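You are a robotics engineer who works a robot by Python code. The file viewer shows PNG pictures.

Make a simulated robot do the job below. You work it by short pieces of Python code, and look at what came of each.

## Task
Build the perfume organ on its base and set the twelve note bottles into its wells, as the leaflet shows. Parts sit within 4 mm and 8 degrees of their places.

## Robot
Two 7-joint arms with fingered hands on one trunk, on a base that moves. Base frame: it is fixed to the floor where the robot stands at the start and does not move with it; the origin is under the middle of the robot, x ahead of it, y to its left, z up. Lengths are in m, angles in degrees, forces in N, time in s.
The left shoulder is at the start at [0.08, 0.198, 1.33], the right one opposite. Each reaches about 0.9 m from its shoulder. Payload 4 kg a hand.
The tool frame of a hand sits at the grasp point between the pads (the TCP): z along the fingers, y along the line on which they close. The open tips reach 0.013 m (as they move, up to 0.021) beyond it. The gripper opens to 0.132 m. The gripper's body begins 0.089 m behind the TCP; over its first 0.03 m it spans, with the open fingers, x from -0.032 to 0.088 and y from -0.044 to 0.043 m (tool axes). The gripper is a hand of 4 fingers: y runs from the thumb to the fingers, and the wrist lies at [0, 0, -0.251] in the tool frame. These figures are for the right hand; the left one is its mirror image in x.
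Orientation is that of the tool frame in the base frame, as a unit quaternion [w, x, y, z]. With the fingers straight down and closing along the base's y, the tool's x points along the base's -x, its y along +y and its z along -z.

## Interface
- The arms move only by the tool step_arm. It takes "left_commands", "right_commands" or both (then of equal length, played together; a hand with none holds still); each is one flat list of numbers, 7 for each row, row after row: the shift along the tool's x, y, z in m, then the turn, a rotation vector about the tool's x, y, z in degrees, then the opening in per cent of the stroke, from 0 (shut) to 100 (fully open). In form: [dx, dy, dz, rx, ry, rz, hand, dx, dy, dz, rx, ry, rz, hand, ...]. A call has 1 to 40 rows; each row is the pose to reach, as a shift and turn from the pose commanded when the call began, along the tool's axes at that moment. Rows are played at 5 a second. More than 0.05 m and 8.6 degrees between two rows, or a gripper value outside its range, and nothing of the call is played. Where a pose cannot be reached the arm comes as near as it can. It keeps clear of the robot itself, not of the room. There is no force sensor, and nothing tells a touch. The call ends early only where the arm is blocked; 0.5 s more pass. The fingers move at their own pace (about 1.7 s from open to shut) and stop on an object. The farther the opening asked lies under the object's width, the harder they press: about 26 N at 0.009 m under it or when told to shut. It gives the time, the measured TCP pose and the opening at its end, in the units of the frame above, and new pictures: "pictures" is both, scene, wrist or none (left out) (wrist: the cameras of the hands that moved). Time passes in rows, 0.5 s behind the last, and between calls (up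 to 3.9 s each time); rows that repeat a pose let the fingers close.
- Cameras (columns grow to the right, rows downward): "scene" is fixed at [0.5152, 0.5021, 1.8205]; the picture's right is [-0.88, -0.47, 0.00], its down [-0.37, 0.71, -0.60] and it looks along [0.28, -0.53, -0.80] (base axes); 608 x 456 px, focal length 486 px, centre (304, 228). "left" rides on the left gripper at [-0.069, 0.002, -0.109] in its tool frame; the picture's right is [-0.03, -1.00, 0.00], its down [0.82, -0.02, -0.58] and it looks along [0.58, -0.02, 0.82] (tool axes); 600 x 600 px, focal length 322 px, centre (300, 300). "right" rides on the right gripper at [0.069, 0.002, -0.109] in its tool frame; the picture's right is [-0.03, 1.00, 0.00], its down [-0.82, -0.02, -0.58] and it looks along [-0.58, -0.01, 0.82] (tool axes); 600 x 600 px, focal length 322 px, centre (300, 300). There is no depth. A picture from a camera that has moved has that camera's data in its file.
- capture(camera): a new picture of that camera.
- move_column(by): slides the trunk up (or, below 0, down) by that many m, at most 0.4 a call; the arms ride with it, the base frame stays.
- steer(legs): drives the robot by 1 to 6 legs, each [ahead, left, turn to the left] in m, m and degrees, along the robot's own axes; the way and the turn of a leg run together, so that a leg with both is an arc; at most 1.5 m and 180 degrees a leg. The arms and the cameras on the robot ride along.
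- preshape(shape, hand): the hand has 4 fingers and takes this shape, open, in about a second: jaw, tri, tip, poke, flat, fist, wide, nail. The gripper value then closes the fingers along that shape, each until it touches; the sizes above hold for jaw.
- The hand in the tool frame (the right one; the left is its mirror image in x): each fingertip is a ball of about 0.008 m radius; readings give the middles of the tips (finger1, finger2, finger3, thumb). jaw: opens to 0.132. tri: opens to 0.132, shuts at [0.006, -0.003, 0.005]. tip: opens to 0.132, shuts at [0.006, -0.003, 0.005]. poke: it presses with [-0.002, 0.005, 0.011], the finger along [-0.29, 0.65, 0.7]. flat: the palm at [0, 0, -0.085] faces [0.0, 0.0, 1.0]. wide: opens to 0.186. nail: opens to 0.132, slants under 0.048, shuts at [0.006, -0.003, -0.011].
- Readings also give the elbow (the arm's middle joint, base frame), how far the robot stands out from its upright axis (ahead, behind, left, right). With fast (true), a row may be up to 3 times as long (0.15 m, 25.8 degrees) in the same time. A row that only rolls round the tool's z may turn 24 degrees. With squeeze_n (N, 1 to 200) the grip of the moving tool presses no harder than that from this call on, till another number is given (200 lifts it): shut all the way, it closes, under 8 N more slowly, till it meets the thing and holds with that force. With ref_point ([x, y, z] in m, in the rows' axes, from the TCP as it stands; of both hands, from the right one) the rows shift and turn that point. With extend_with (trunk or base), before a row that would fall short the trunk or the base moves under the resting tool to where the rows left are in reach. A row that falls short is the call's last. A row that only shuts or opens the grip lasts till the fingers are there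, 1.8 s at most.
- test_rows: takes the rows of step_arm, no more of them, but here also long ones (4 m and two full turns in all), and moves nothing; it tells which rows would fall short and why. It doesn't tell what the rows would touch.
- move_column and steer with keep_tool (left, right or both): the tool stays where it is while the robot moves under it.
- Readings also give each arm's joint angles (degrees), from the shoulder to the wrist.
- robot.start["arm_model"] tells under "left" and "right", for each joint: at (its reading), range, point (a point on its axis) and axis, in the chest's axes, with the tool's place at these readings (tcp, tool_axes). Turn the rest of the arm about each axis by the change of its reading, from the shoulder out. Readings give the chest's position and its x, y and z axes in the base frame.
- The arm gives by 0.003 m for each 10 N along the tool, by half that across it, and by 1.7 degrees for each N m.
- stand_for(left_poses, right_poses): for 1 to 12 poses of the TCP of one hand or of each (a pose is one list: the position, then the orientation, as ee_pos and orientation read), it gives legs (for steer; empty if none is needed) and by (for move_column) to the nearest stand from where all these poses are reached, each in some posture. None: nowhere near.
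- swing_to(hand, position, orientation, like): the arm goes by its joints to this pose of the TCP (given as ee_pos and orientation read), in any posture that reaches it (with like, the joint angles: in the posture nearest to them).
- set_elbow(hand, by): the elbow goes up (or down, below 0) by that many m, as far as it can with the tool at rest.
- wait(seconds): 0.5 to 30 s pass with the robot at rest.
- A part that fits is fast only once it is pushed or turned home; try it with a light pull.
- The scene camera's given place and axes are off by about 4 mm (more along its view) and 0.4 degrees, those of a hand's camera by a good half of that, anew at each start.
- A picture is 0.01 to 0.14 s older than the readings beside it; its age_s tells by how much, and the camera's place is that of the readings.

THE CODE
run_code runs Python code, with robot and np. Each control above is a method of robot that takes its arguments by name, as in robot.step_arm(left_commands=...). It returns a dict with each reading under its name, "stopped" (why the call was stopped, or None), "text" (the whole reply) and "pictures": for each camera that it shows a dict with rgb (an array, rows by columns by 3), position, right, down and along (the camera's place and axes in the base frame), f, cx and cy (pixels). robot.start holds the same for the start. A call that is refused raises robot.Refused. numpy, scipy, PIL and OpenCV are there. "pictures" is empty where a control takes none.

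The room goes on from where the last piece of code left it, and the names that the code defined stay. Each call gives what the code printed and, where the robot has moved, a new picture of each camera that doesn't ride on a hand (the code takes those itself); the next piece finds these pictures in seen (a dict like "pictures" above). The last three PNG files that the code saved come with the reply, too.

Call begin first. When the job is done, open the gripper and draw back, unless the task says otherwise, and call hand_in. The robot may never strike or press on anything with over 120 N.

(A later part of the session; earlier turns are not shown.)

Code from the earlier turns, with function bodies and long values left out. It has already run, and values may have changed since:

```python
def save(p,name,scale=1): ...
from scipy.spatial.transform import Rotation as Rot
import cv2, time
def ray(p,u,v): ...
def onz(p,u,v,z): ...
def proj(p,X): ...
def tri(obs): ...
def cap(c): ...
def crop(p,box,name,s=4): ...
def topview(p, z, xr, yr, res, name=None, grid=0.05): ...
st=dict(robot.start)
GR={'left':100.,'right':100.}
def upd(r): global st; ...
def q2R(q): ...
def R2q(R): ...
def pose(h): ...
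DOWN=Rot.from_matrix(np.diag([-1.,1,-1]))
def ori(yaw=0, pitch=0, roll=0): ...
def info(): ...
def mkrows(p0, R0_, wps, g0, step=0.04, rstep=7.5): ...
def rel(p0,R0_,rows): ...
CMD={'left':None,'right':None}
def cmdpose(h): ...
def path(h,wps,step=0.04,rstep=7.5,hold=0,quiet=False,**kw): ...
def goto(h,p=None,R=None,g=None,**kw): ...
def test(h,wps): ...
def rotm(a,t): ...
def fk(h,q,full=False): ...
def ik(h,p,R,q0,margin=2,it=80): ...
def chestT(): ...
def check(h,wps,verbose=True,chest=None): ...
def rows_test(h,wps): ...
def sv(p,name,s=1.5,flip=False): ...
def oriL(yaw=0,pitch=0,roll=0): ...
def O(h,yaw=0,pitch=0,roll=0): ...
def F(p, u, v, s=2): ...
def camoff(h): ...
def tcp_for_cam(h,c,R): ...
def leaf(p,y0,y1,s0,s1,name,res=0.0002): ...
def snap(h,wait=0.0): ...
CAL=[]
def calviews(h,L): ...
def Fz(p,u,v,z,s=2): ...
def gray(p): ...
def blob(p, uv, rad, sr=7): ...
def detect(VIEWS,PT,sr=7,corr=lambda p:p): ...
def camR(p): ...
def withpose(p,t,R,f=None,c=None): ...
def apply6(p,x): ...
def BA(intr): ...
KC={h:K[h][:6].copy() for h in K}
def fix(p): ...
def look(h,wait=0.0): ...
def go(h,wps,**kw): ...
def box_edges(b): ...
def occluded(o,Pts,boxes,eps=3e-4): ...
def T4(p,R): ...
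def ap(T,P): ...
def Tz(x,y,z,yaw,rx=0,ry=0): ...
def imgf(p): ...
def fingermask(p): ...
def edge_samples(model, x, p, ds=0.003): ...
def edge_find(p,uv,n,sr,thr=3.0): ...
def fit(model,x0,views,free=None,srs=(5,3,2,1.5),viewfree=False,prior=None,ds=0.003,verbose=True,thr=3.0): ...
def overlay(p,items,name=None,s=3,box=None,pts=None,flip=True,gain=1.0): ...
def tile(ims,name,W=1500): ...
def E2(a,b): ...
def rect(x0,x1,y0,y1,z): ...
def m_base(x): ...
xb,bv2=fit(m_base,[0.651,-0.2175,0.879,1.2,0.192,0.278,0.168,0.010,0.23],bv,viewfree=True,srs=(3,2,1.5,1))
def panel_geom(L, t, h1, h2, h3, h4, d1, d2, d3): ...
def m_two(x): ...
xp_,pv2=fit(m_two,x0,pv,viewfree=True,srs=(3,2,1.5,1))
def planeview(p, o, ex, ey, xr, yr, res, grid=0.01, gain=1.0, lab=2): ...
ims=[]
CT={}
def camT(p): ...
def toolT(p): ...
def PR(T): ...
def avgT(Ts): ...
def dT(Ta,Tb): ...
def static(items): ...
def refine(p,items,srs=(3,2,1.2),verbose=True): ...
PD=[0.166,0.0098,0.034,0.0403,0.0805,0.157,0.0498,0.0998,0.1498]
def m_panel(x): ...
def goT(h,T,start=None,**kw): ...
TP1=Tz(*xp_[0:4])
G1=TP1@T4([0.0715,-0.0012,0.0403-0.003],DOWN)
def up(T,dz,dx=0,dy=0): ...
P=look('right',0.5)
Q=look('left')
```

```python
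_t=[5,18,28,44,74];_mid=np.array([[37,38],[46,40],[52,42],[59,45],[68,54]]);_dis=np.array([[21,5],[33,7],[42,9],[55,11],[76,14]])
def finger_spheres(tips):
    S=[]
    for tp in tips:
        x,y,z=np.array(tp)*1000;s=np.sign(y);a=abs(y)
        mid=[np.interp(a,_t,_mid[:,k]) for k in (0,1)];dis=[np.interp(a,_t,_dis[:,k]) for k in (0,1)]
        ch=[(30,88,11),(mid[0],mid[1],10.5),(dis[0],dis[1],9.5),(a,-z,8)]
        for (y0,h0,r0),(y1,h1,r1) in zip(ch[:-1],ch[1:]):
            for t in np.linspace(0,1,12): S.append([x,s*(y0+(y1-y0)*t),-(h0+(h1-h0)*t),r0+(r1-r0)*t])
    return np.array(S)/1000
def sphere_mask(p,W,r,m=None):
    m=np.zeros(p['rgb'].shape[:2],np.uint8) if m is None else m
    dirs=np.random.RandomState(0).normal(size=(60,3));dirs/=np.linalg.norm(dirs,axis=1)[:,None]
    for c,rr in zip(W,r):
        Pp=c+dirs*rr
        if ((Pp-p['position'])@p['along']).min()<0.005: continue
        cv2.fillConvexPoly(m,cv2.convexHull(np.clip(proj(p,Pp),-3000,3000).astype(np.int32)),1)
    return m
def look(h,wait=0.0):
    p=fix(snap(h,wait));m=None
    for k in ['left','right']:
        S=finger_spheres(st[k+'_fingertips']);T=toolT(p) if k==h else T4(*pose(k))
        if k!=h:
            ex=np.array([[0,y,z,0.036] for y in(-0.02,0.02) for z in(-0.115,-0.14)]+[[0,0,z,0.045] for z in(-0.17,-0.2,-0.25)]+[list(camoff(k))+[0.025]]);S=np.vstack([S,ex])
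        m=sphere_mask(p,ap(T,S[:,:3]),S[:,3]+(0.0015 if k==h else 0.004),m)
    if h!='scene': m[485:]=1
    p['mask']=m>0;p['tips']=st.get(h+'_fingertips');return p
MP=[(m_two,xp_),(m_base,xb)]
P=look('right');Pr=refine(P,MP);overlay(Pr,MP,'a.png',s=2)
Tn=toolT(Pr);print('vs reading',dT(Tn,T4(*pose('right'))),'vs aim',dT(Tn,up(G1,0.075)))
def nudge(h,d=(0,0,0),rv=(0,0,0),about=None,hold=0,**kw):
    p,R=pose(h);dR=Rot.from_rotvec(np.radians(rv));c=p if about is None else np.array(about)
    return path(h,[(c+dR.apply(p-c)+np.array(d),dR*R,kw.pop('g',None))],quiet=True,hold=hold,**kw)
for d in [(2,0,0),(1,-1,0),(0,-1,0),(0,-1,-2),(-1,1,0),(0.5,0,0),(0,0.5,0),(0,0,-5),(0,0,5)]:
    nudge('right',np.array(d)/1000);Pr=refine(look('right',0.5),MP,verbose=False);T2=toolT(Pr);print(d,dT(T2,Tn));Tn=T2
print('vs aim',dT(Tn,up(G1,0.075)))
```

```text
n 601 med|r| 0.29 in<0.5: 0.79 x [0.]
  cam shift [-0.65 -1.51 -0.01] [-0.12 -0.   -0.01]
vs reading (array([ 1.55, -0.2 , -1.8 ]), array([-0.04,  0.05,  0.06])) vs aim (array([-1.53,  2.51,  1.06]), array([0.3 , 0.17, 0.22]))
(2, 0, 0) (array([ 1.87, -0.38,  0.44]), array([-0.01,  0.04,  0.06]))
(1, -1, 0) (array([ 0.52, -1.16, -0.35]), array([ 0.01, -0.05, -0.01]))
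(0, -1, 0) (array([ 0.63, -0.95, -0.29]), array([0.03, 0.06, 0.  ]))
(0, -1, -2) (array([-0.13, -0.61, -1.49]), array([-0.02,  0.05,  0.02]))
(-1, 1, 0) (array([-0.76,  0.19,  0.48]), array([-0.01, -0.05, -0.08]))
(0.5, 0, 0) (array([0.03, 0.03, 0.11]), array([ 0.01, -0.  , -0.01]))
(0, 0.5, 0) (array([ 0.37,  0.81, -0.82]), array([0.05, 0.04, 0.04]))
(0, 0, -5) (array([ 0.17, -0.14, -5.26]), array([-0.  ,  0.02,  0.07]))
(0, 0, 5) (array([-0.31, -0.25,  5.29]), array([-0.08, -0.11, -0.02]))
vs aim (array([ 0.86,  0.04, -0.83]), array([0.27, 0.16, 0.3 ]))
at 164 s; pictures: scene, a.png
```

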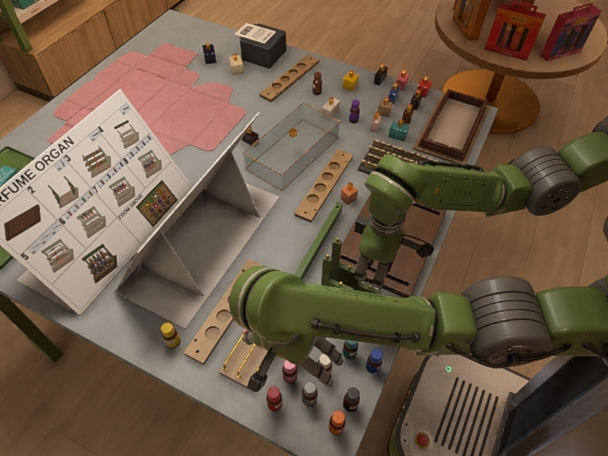

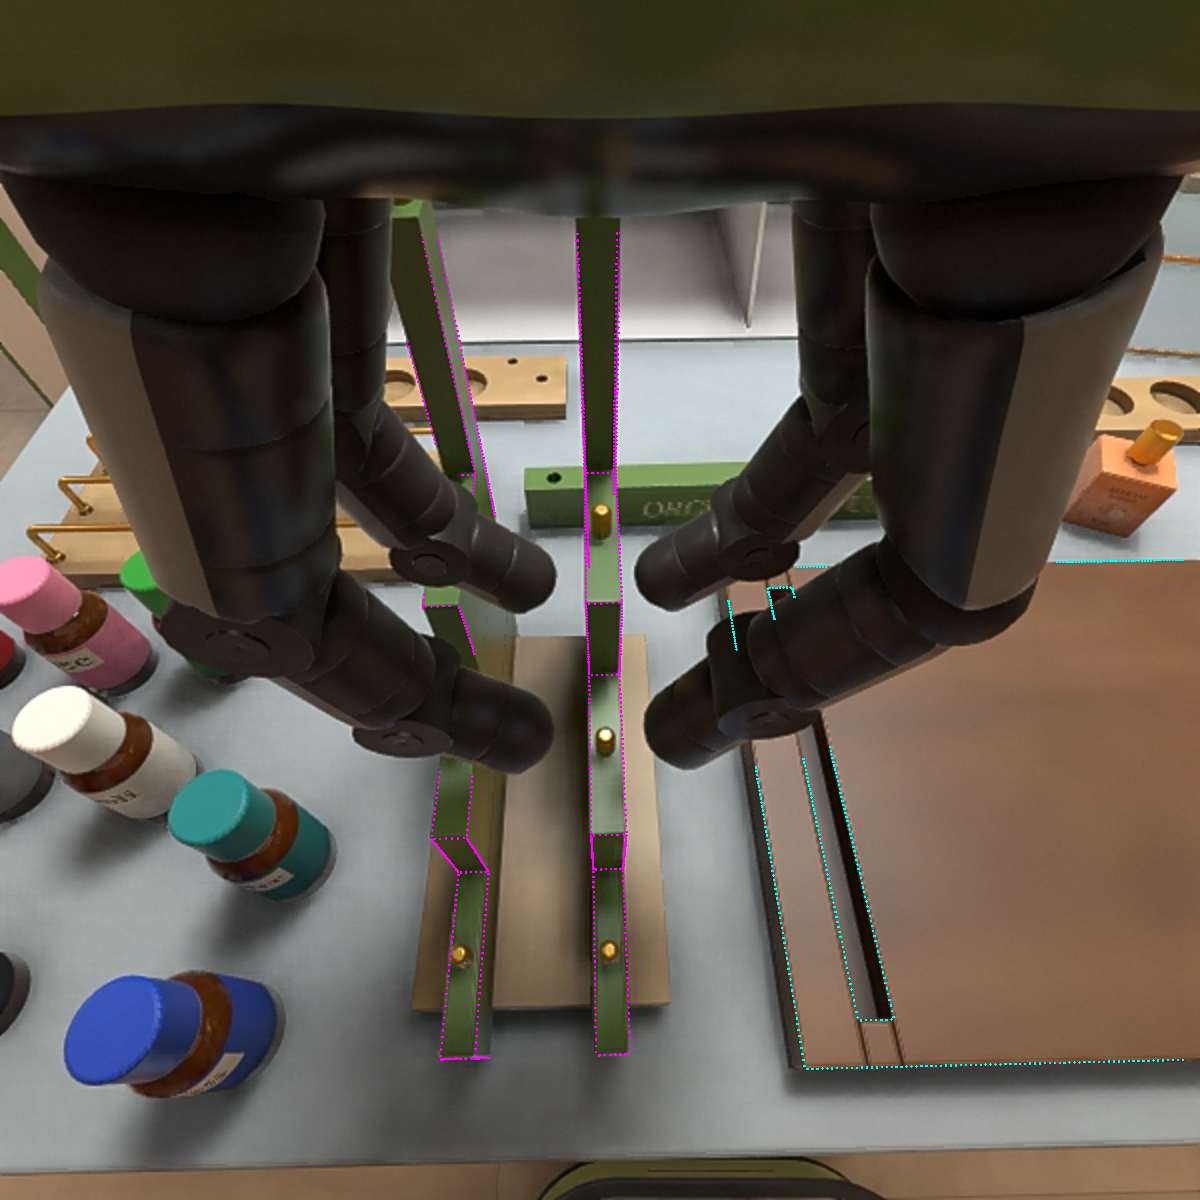

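```python
def relmove(h,Tnow,Tgoal,step=0.02,**kw):
    # move by the difference between an estimated and a wanted tool pose
    D=np.linalg.inv(Tnow)@Tgoal;Tm=T4(*pose(h));p,R=PR(Tm@D)
    r=path(h,[(p,R,kw.pop('g',None))],quiet=True,step=step,**kw)
    if r.get('stopped'): raise RuntimeError('stopped')
    return r
LAST={}
def locate(h,items,wait=0.5,srs=(3,2,1.2)):
    p=refine(look(h,wait),items,srs=srs,verbose=False);LAST[h]=p;return toolT(p)
def servo(h,Tg,items,tol=0.5,rtol=0.15,n=4,T=None,**kw):
    if T is None: T=locate(h,items)
    for i in range(n):
        e,er=dT(T,Tg)
        if np.abs(e).max()<tol and np.abs(er).max()<rtol: break
        relmove(h,T,Tg,**kw);T=locate(h,items)
    print('servo',i,*dT(T,Tg));return T
T=servo('right',up(G1,0.045),MP,n=2)
T=servo('right',up(G1,0.018),MP,T=T,step=0.01)
overlay(LAST['right'],MP,'a.png',s=3,box=(150,80,450,400));Q=look('left');overlay(Q,[],'b.png',s=4,box=(150,280,400,490),gain=1.4)
print(st['right_fingertips'])
```

```text
servo 1 [ 0.67 -0.37 -0.71] [-0.35  0.15 -0.28]
servo 3 [ 0.95  0.48 -0.64] [ 0.09 -0.09 -0.12]
[[0.0177, 0.0157, 0.0046], [-0.0174, 0.0169, 0.005], [-0.0179, -0.0164, 0.005], [0.0184, -0.0165, 0.0052]]
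at 172 s; pictures: scene, a.png, b.png
```

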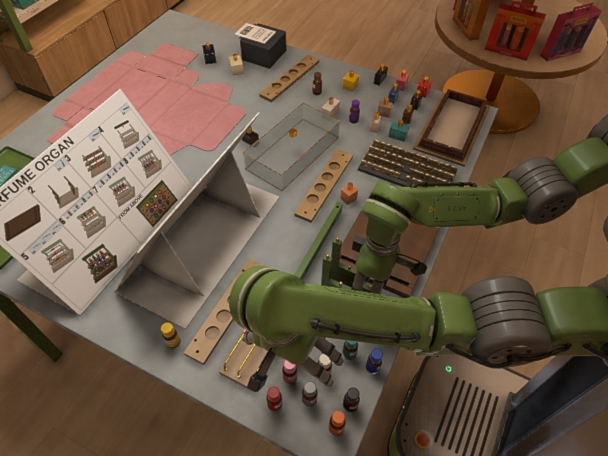

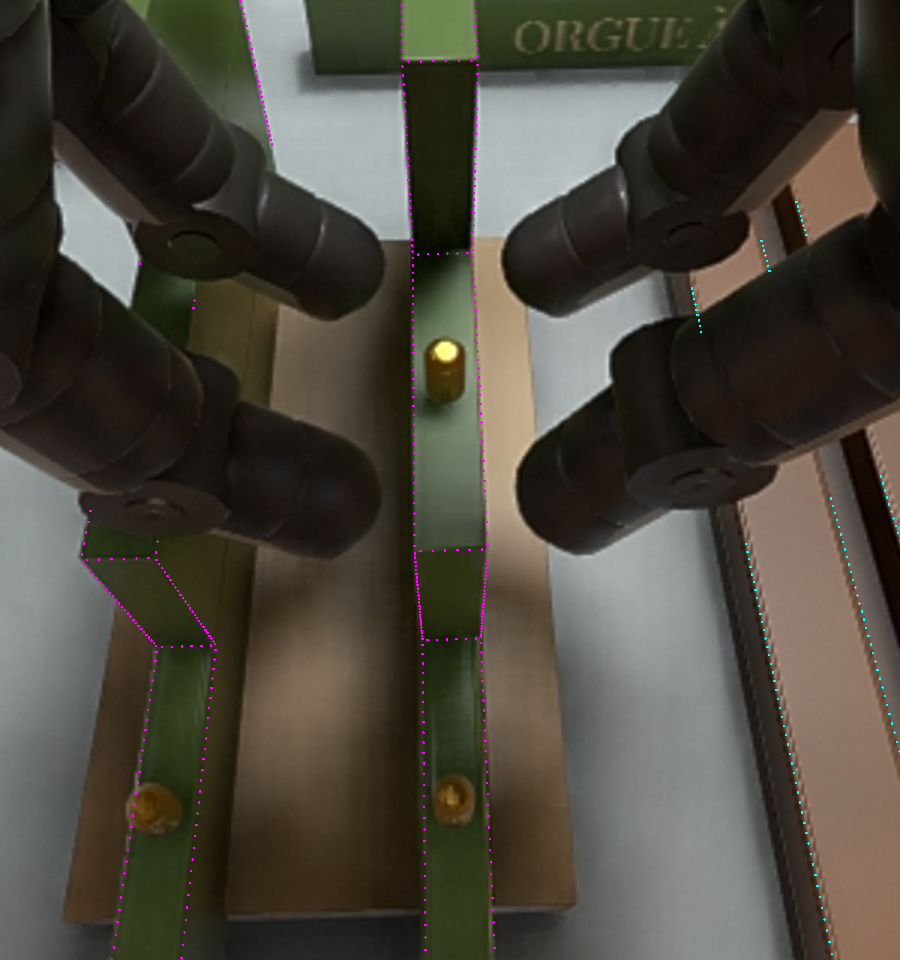

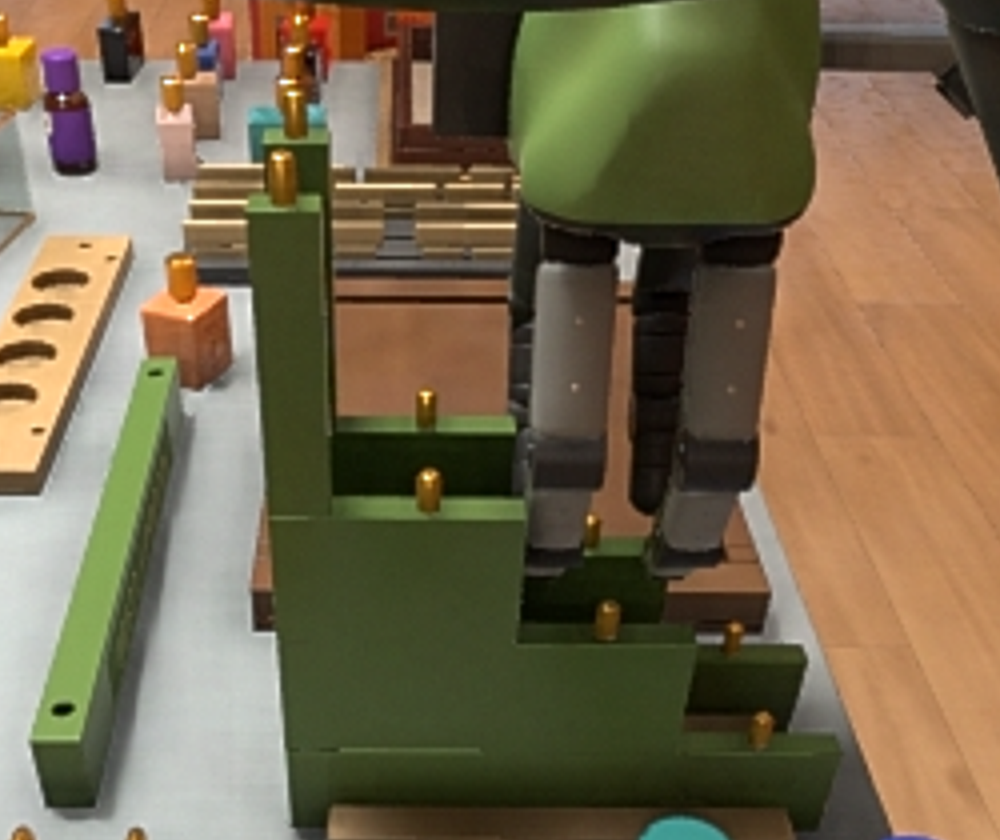

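```python
G1=TP1@T4([0.0708,-0.0012,0.0403-0.003],DOWN)
relmove('right',T,up(G1,0.008),step=0.005);T=locate('right',MP);print(dT(T,up(G1,0.008)))
relmove('right',T,G1,step=0.004);T=locate('right',MP);print(dT(T,G1))
overlay(LAST['right'],MP,'a.png',s=3,box=(150,80,450,400));Q=look('left');overlay(Q,[],'b.png',s=4,box=(150,280,400,490),gain=1.4)
print(st['right_fingertips'])
```

```text
(array([-0.74, -0.39,  1.09]), array([ 0.11,  0.03, -0.11]))
(array([ 0.59,  0.25, -1.5 ]), array([ 0.06,  0.03, -0.14]))
[[0.0177, 0.0157, 0.0046], [-0.0174, 0.0169, 0.005], [-0.0179, -0.0164, 0.005], [0.0184, -0.0165, 0.0052]]
at 175 s; pictures: scene, a.png, b.png
```

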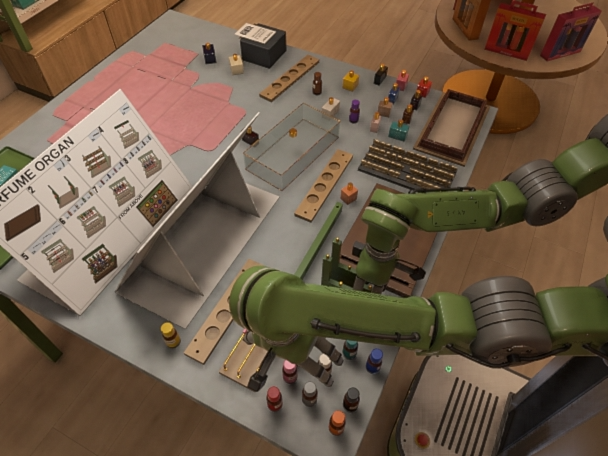

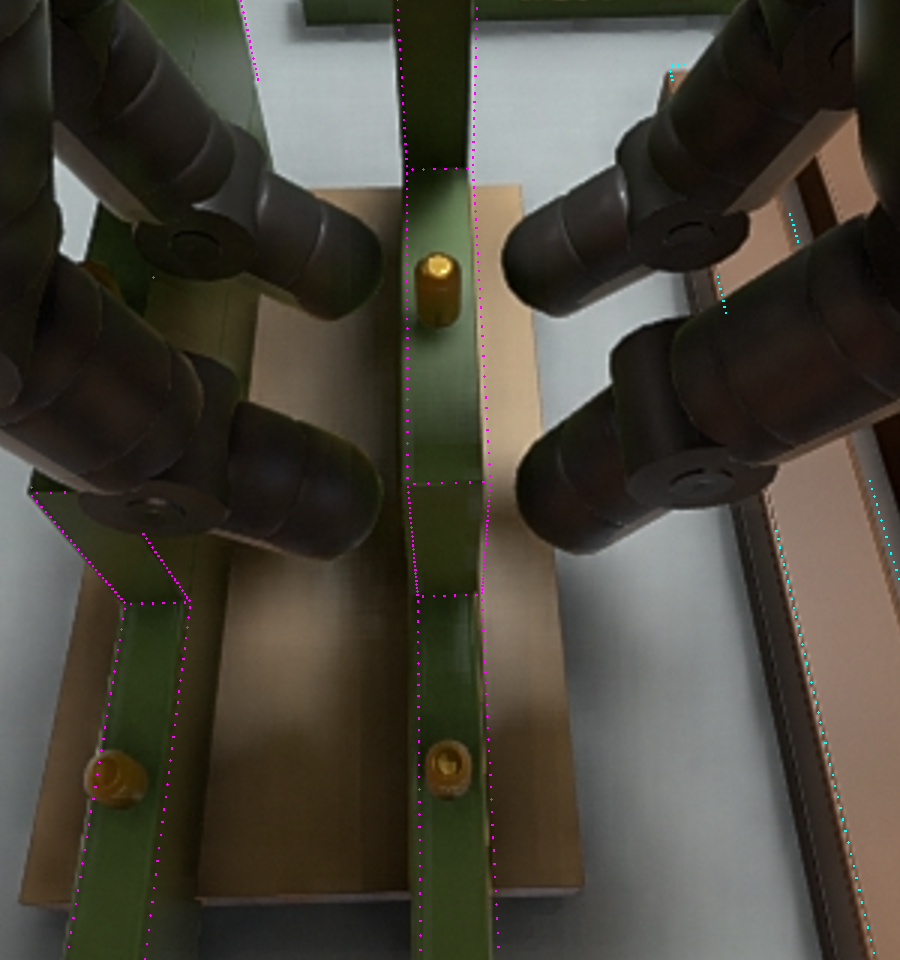

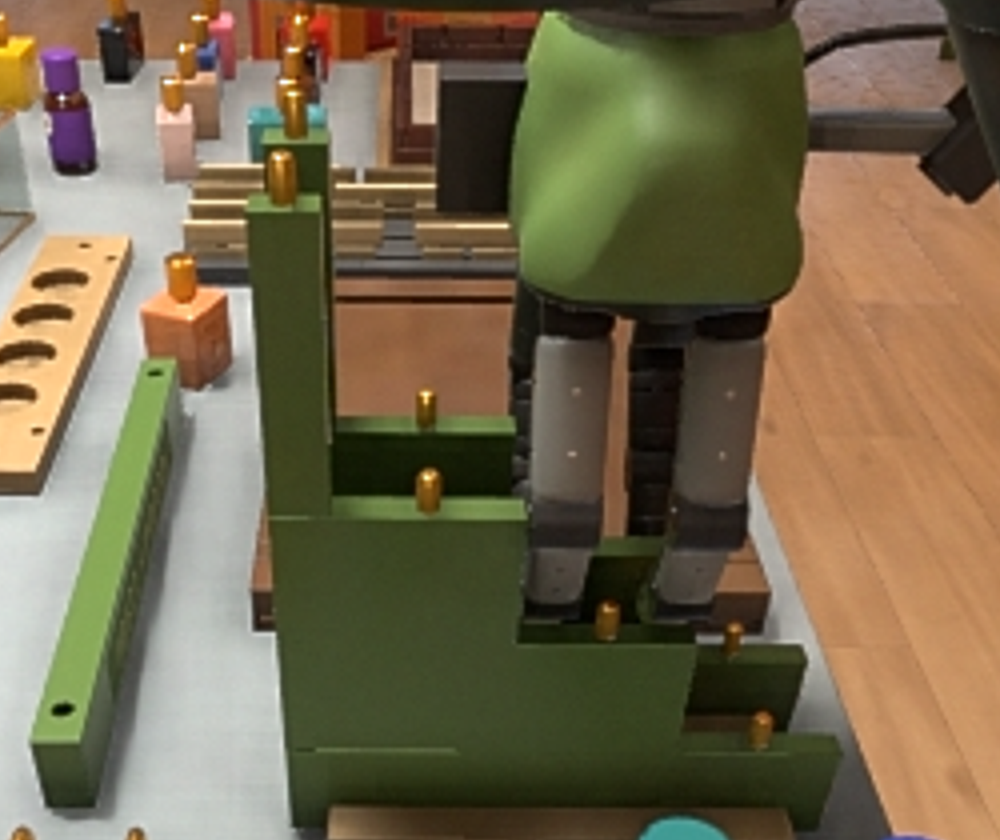

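```python
nudge('right',(0.0003,0.0007,0),g=10,hold=1)
def grip(h,g,hold=2,**kw):
    r=upd(robot.step_arm(**{h+'_commands':[0.,0,0,0,0,0,float(g)]*(1+hold)},**kw));GR[h]=g
    print('grip',st[h+'_grip_width'],st[h+'_fingertips']);return r
grip('right',0)
nudge('right',(0,0,0.008),step=0.003)
P=look('right',0.5);Q=look('left');print(st['right_grip_width'])
overlay(P,MP,'a.png',s=3,box=(150,80,450,400));overlay(Q,[(m_two,xp_)],'b.png',s=4,box=(150,250,400,490),gain=1.4)
```

```text
grip 0.0068 [[0.0181, 0.011, 0.0045], [-0.0176, 0.0099, 0.0032], [-0.0177, -0.0088, 0.0041], [0.0187, -0.0091, 0.0041]]
0.0068
at 178 s; pictures: scene, a.png, b.png
```

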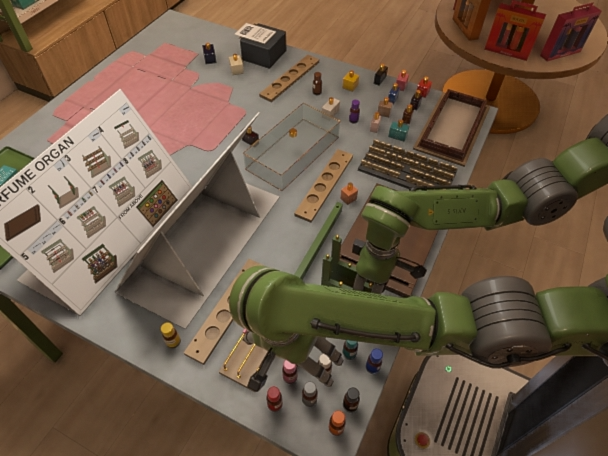

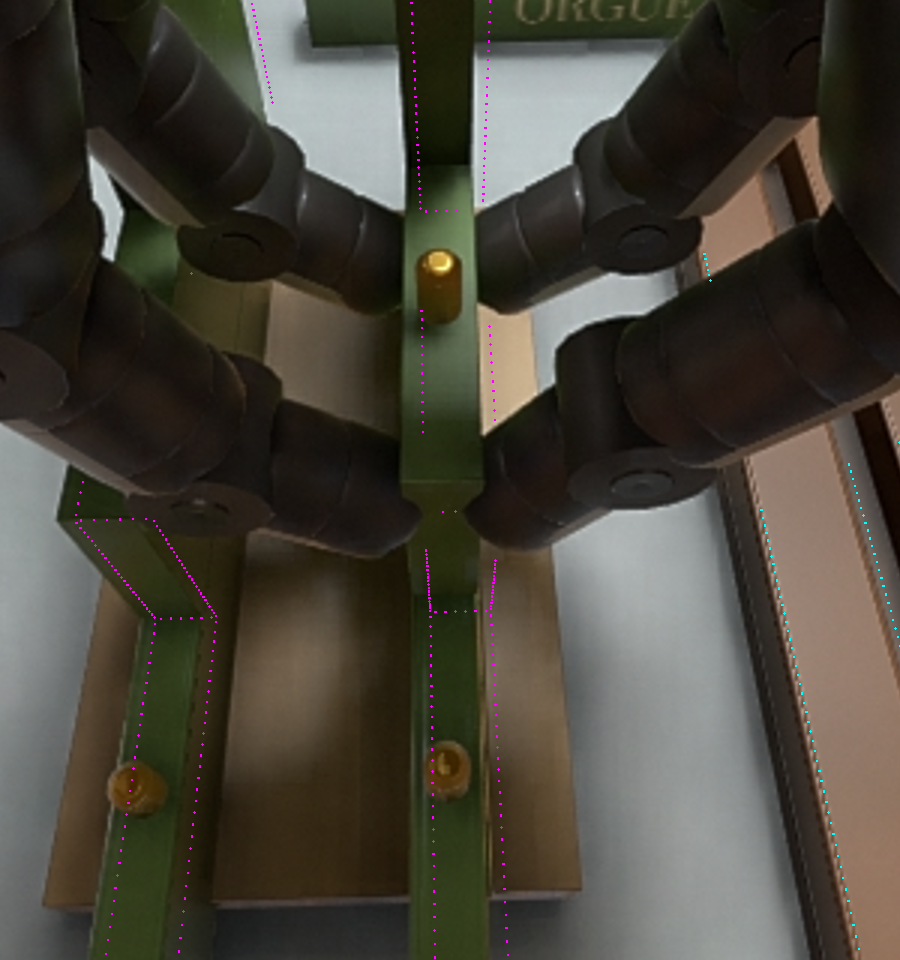

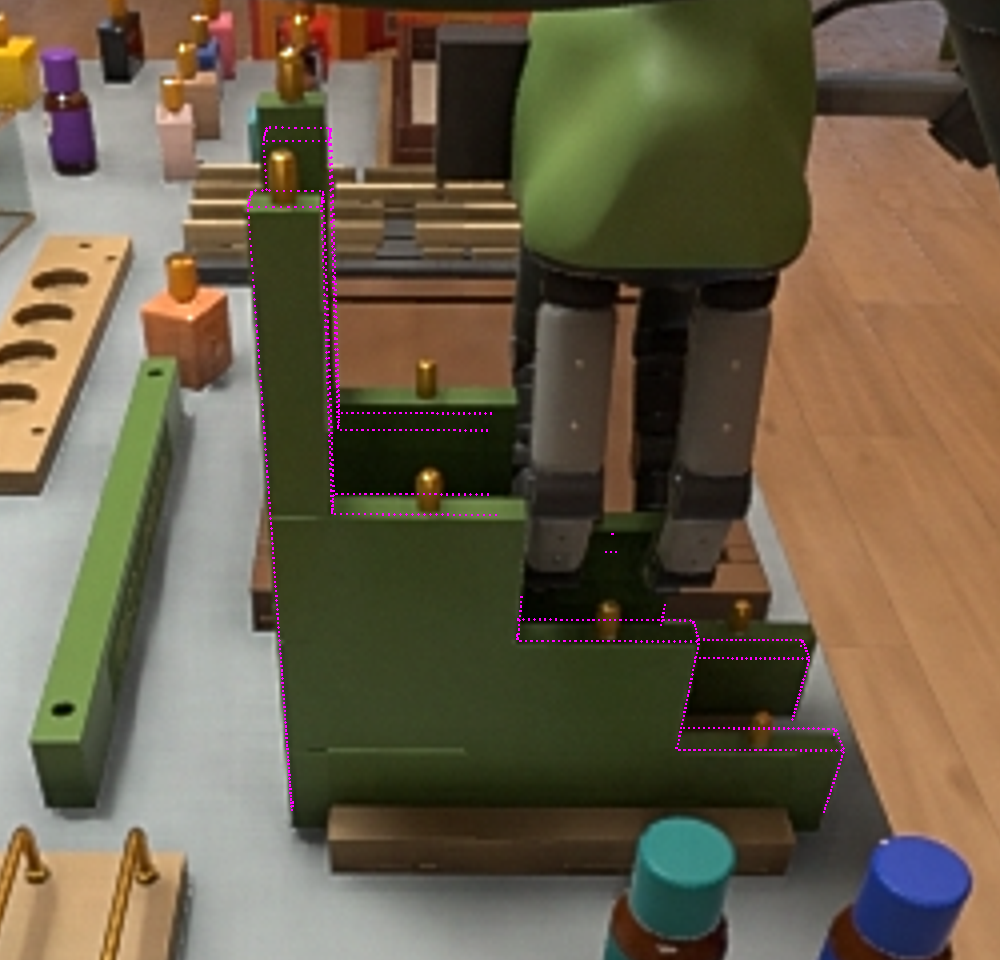

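```python
nudge('right',(0,0,0.022),step=0.006);nudge('right',(0,0,0.015),step=0.01)
P=look('right',0.5);sv(P,'c.png',1.2,True)
TB=Tz(*xb[:4])
def slotT(s,z): return TB@T4([-0.083,s*0.115,z],np.eye(3))   # panel frame when in the slot; z = step 1 above base top
GP=T4([0.0713,0,0.0403-0.004],DOWN)
p,R=pose('right')
go('right',[([p[0],-0.12,p[2]],None,None)],step=0.02)
goT('right',slotT(-1,0.034+0.018)@GP,step=0.025)
go('left',[([0.72,0.2,1.1],O('left',-70,5),None),([0.78,0.1,1.11],O('left',-70,5),None),([0.78,-0.08,1.11],O('left',-70,5),None)])
info();Q=look('left',0.5);sv(Q,'b.png',1.5,True)
```

```text
right at [ 0.6277 -0.1195  0.9793] err mm [-1.2  0.5  0.8] deg 0.00 w 0.0062
right at [ 0.6431 -0.3331  0.9683] err mm [ 0.8 -0.3  0.4] deg 0.35 w 0.0062
left at [ 0.778  -0.0807  1.1077] err mm [-2.  -0.7 -2.3] deg 0.14 w 0.1319
left [ 0.778  -0.0807  1.1077] z [ 0.0285 -0.081  -0.9963] y [-0.9404 -0.3401  0.0007] w 0.1319 q [-14.2, 6.6, 72.6, 36.1, 124.7, 147.5, -24.0] elb [0.4858, 0.0101, 1.2627]
right [ 0.644  -0.3344  0.9685] z [ 0.002 -0.004 -1.   ] y [-0.02    0.9998 -0.004 ] w 0.0068 q [-0.6, -31.5, 66.2, 72.8, 128.0, 136.9, 37.7] elb [0.3422, -0.3364, 1.166]
base [0.2214, -0.1398, 0.0] chest [0.2244, -0.1419, 1.4246] t 188.5 [0.645, 0.275, 0.279, 0.275]
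at 189 s; pictures: scene, c.png, b.png
```

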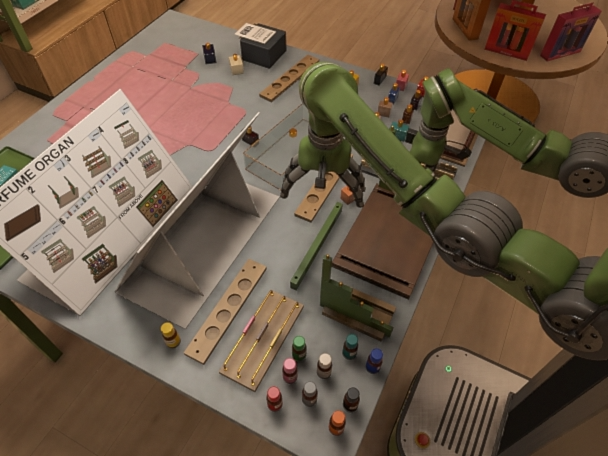

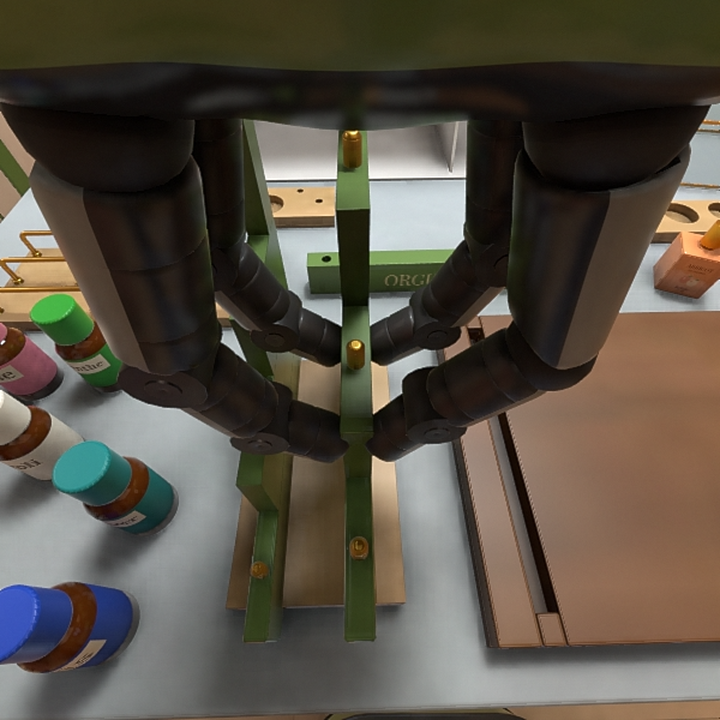

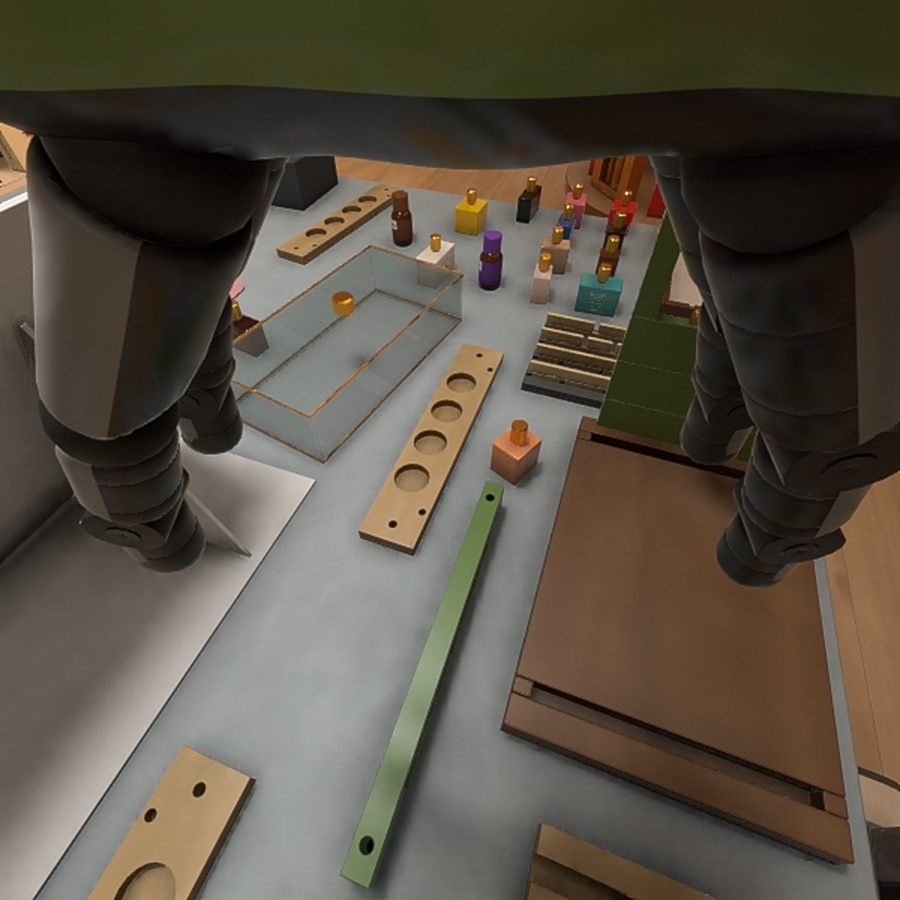

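```python
go('left',[([0.75,-0.13,1.1],O('left',-100,5),None),([0.70,-0.15,1.0],O('left',-100,5),None)])
def panel_geom_b(*d):
    E,bx=panel_geom(*d);L,t,h1=d[:3]
    E+=[E2([0,s*t/2,-h1],[L,s*t/2,-h1]) for s in(-1,1)];return E,bx
def joint(stat,geom):
    Ts,Es,Bs=static(stat)(0)
    def m(x):
        T=Tz(*x[:6]);E,bx=geom(x);Ti=np.linalg.inv(T)
        E=E+[(ap(Ti,a),ap(Ti,b)) for a,b in Es];B=list(bx)
        for lo,hi in Bs:
            c=ap(Ti,(np.array(lo)+hi)/2);hf=(np.array(hi)-lo)/2
            hf=np.abs(Ti[:3,:3].round())@hf
            B.append((c-hf,c+hf))
        return T,E,B
    return m
def x6(T):
    e=Rot.from_matrix(T[:3,:3]).as_euler('xyz',degrees=True);return np.r_[T[:3,3],e[2],e[0],e[1]]
MB=[(m_base,xb)]
mj=joint(MB,lambda x:panel_geom_b(PD[0],PD[1],x[6],*PD[3:]))
P=refine(look('right',0.5),MB,srs=(5,3,1.5));Q=refine(look('left'),MB,srs=(5,3,1.5))
x0=np.r_[x6(toolT(P)@np.linalg.inv(GP)),0.034]
x,vs=fit(mj,x0,[P,Q],viewfree=True,srs=(4,3,2,1.2))
print('panel vs slot',dT(Tz(*x[:6]),slotT(-1,x[6])))
overlay(vs[0],[(mj,x)],'a.png',s=2);overlay(vs[1],[(mj,x)],'b.png',s=2,gain=1.3)
```

```text
left at [ 0.7005 -0.148   1.0018] err mm [0.5 2.  1.8] deg 0.28 w 0.1319
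n 162 med|r| 0.27 in<0.5: 0.80 x [0.]
  cam shift [0.13 0.   0.2 ] [ 0.02 -0.02 -0.01]
n 505 med|r| 0.21 in<0.5: 0.84 x [0.]
  cam shift [-1.11 -0.16  0.02] [0.02 0.06 0.  ]
n 848 med|r| 0.21 in<0.5: 0.85 x [ 0.5714 -0.334   0.9343  1.1516 -0.1561  0.6593  0.0325]
panel vs slot (array([ 0.43,  0.39, 22.28]), array([-0.17,  0.66, -0.09]))
at 191 s; pictures: scene, a.png, b.png
```

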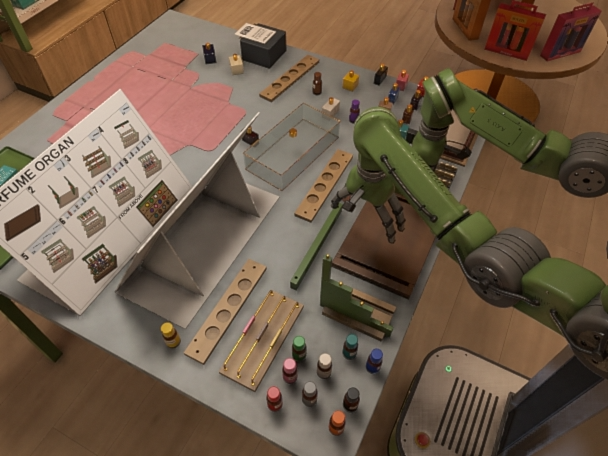

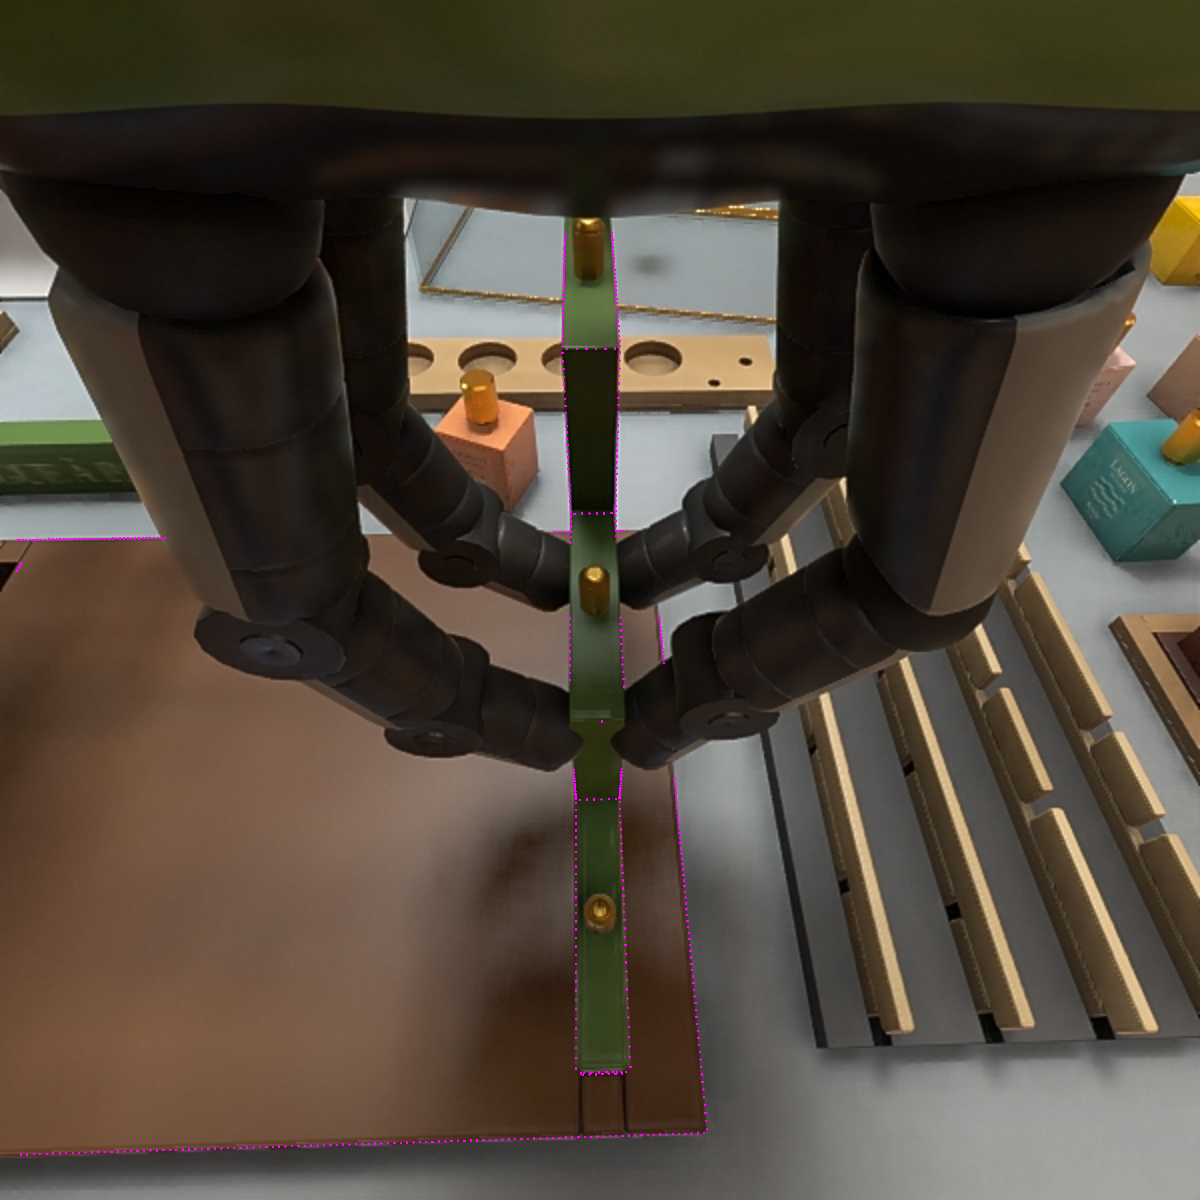

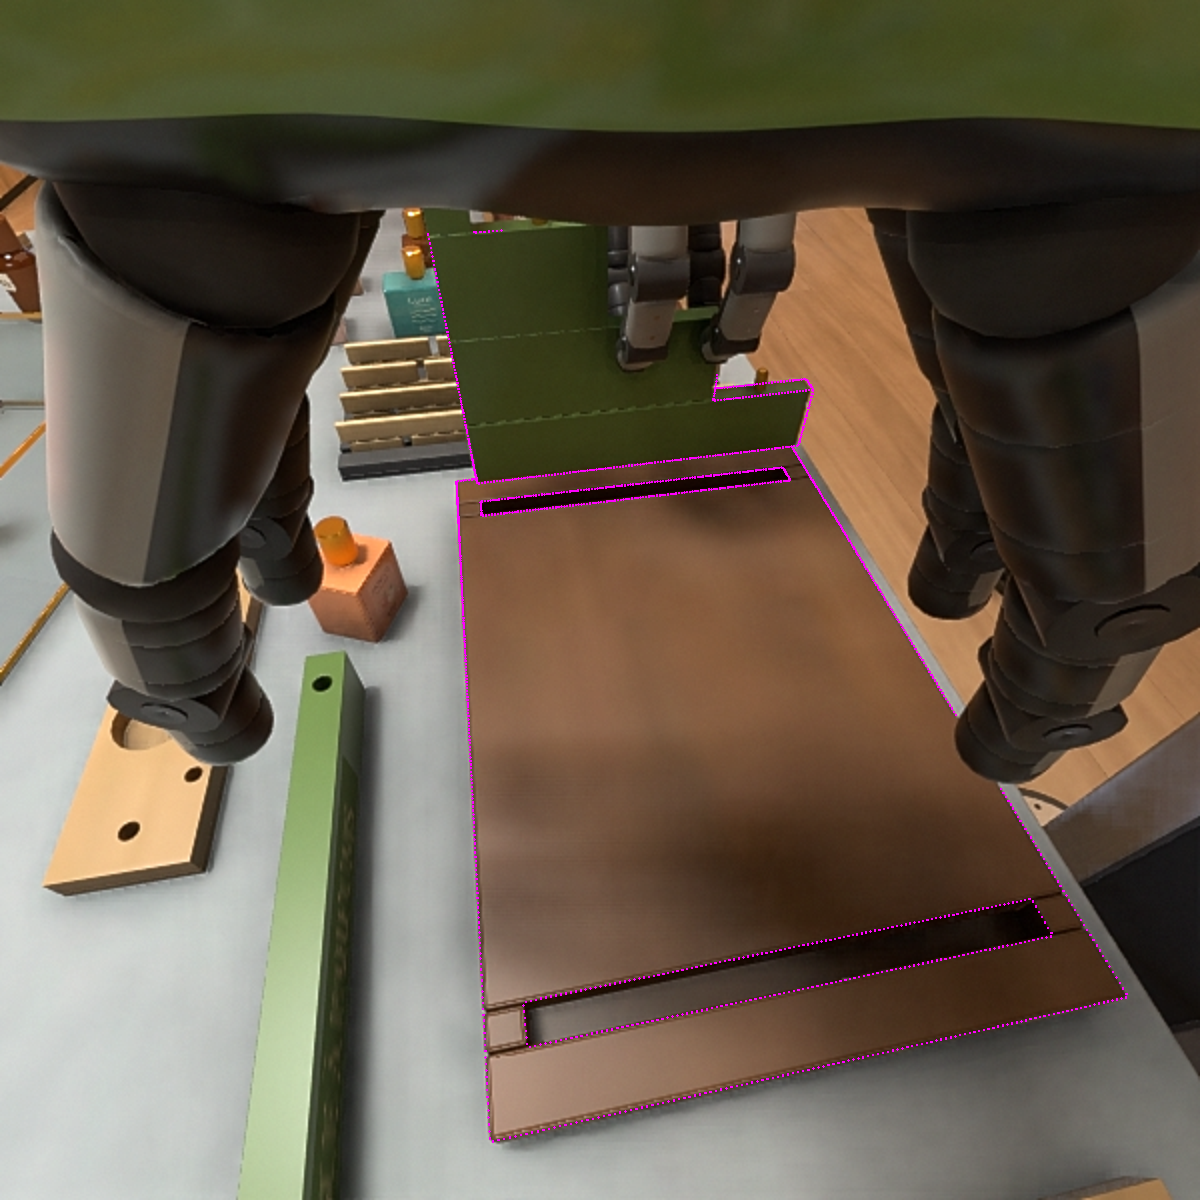

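```python
PD[2]=0.0325
HELD={}
def measure(h,stat,geom,obs=('left','right'),wait=0.5,srs=(2.5,1.5,1.0),verbose=False):
    vs=[];first=True
    for k in obs:
        vs.append(refine(look(k,wait if first else 0),stat,srs=(5,3,1.5),verbose=False));first=False
    i=list(obs).index(h);m=joint(stat,geom)
    x,vs=fit(m,x6(toolT(vs[i])@HELD[h]),vs,viewfree=True,srs=srs,verbose=verbose)
    To=Tz(*x);Tt=toolT(vs[i]);new=np.linalg.inv(Tt)@To
    LAST['slip']=dT(new,HELD[h]);HELD[h]=new
    for k,v in zip(obs,vs): LAST[k]=v
    LAST['m']=(m,x);return To,Tt
def mid(T,c): return T@T4(c,np.eye(3))
def oservo(h,Tg,meas,c=(0,0,0),tol=0.3,rtol=0.1,ztol=0.8,n=5,cur=None,step=0.006):
    To,Tt=meas() if cur is None else cur
    for i in range(n+1):
        e,er=dT(mid(To,c),mid(Tg,c));print('  ',i,e,er,'slip',*LAST['slip'])
        if (np.abs(e[:2]).max()<tol and abs(e[2])<ztol and abs(er[2])<rtol and np.abs(er[:2]).max()<3*rtol) or i==n: break
        G=Tg@np.linalg.inv(To)@Tt
        if np.abs(e).max()<2.5: G=avgT([G,G,G,Tt])
        relmove(h,Tt,G,step=step);To,Tt=meas()
    return To,Tt
HELD['right']=np.linalg.inv(toolT(vs[0]))@Tz(*x[:6])
gp=lambda x:panel_geom_b(*PD)
meas=lambda:measure('right',MB,gp)
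cP=(0.083,0,-PD[2])
cur=oservo('right',slotT(-1,PD[2]+0.003),meas,cP,n=6)
def show(box=None,s=3):
    tile([overlay(LAST[k],[LAST['m']],s=s,box=box[k] if box else 'auto',gain=1.3) for k in ['left','right']],'a.png',1700)
show({'left':(170,320,400,440),'right':(230,10,370,300)},4)
```

```text
0 [ 0.11  0.12 18.23] [-0.15  0.65 -0.08] slip [0.01 0.   0.01] [-0.01 -0.02 -0.01]
   1 [-1.48  0.84 -0.37] [-0.15  0.32 -0.15] slip [-0.05 -0.38  0.46] [ 0.31 -0.13  0.01]
   2 [-0.07 -0.01 -0.15] [-0.03 -0.08  0.37] slip [ 0.02  0.23 -0.41] [-0.26  0.22 -0.04]
   3 [-0.37 -0.26 -0.23] [-0.03 -0.01 -0.08] slip [ 0.02 -0.12  0.18] [-0.06 -0.11 -0.09]
   4 [ 0.12  0.17 -0.09] [-0.12  0.03 -0.12] slip [-0.02 -0.02 -0.04] [0.09 0.03 0.04]
   5 [ 0.14  0.16 -0.1 ] [-0.1   0.03 -0.12] slip [ 0.02  0.02 -0.02] [-0.02  0.   -0.  ]
   6 [-0.07  0.7   0.63] [ 0.05 -0.11  0.33] slip [ 0.07 -0.01  0.54] [-0.05 -0.11 -0.03]
at 199 s; pictures: scene, a.png
```

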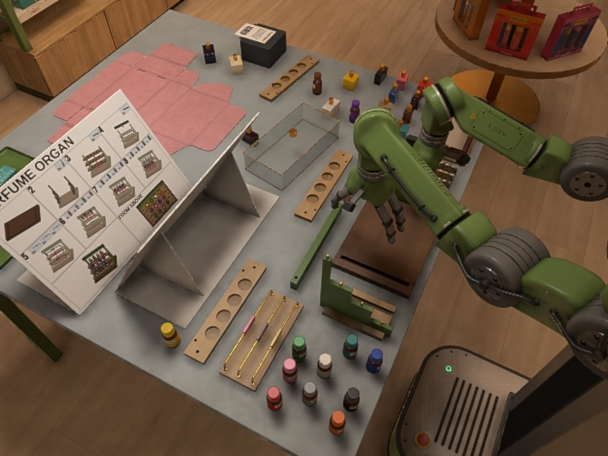

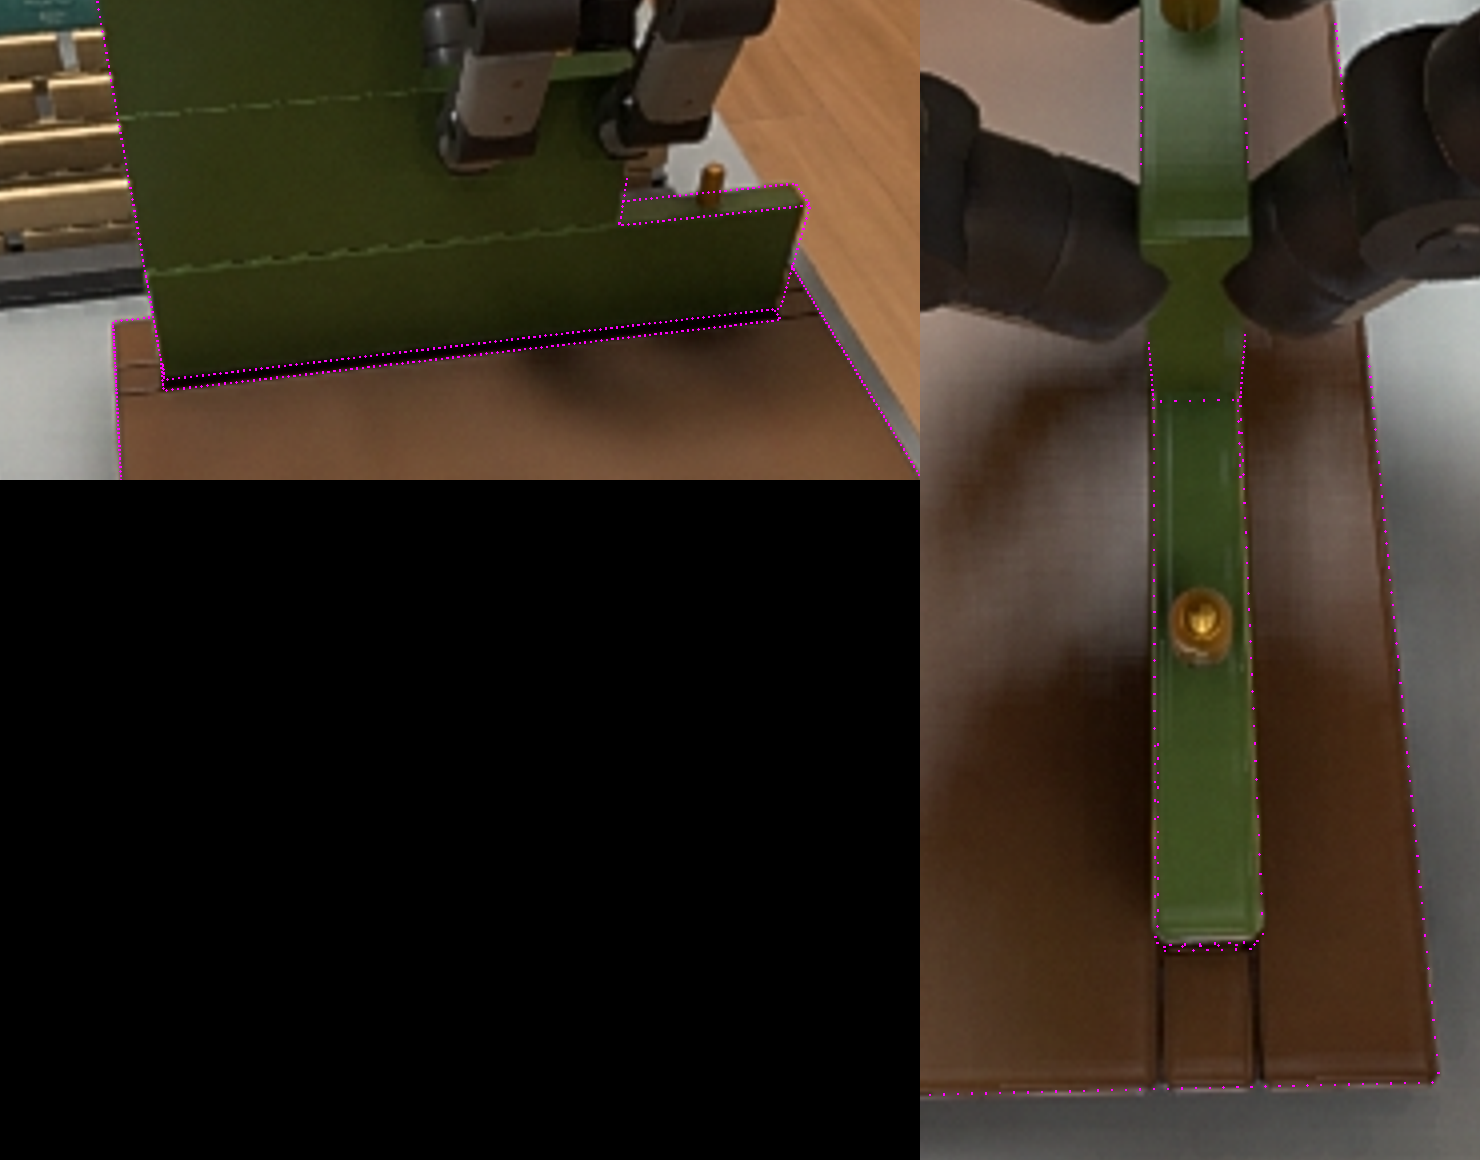

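```python
cur=oservo('right',slotT(-1,PD[2]+0.0015),meas,cP,n=5,cur=cur,tol=0.35,rtol=0.2)
nudge('right',(0,0,-0.004),step=0.001)
cur=meas();print(dT(mid(cur[0],cP),mid(slotT(-1,PD[2]),cP)),LAST['slip'])
show({'left':(170,320,400,440),'right':(230,10,370,150)},4)
```

```text
0 [-0.07  0.7   2.13] [ 0.05 -0.11  0.33] slip [ 0.07 -0.01  0.54] [-0.05 -0.11 -0.03]
   1 [ 0.7  -0.34  0.66] [ 0.07 -0.06  0.25] slip [ 0.03  0.04 -0.31] [0.02 0.08 0.03]
   2 [-0.08  0.12  0.53] [ 0.06  0.05 -0.33] slip [ 0.01 -0.01 -0.4 ] [0.11 0.02 0.07]
   3 [-1.03  0.99 -0.46] [0.7  0.17 0.69] slip [-0.05 -0.2   0.29] [-0.52 -0.09 -0.41]
   4 [ 0.06 -0.78 -0.36] [-0.24  0.16 -0.36] slip [ 0.05  0.31 -0.26] [0.46 0.14 0.43]
   5 [ 0.14 -0.83 -0.28] [-0.34  0.04 -0.23] slip [ 0.01 -0.23  0.1 ] [ 0.1  -0.12 -0.15]
(array([ 0.29, -0.18, -1.23]), array([-0.05, -0.3 ,  0.05])) (array([-0.23, -0.11, -0.39]), array([-0.27, -0.1 , -0.21]))
at 205 s; pictures: scene, a.png
```

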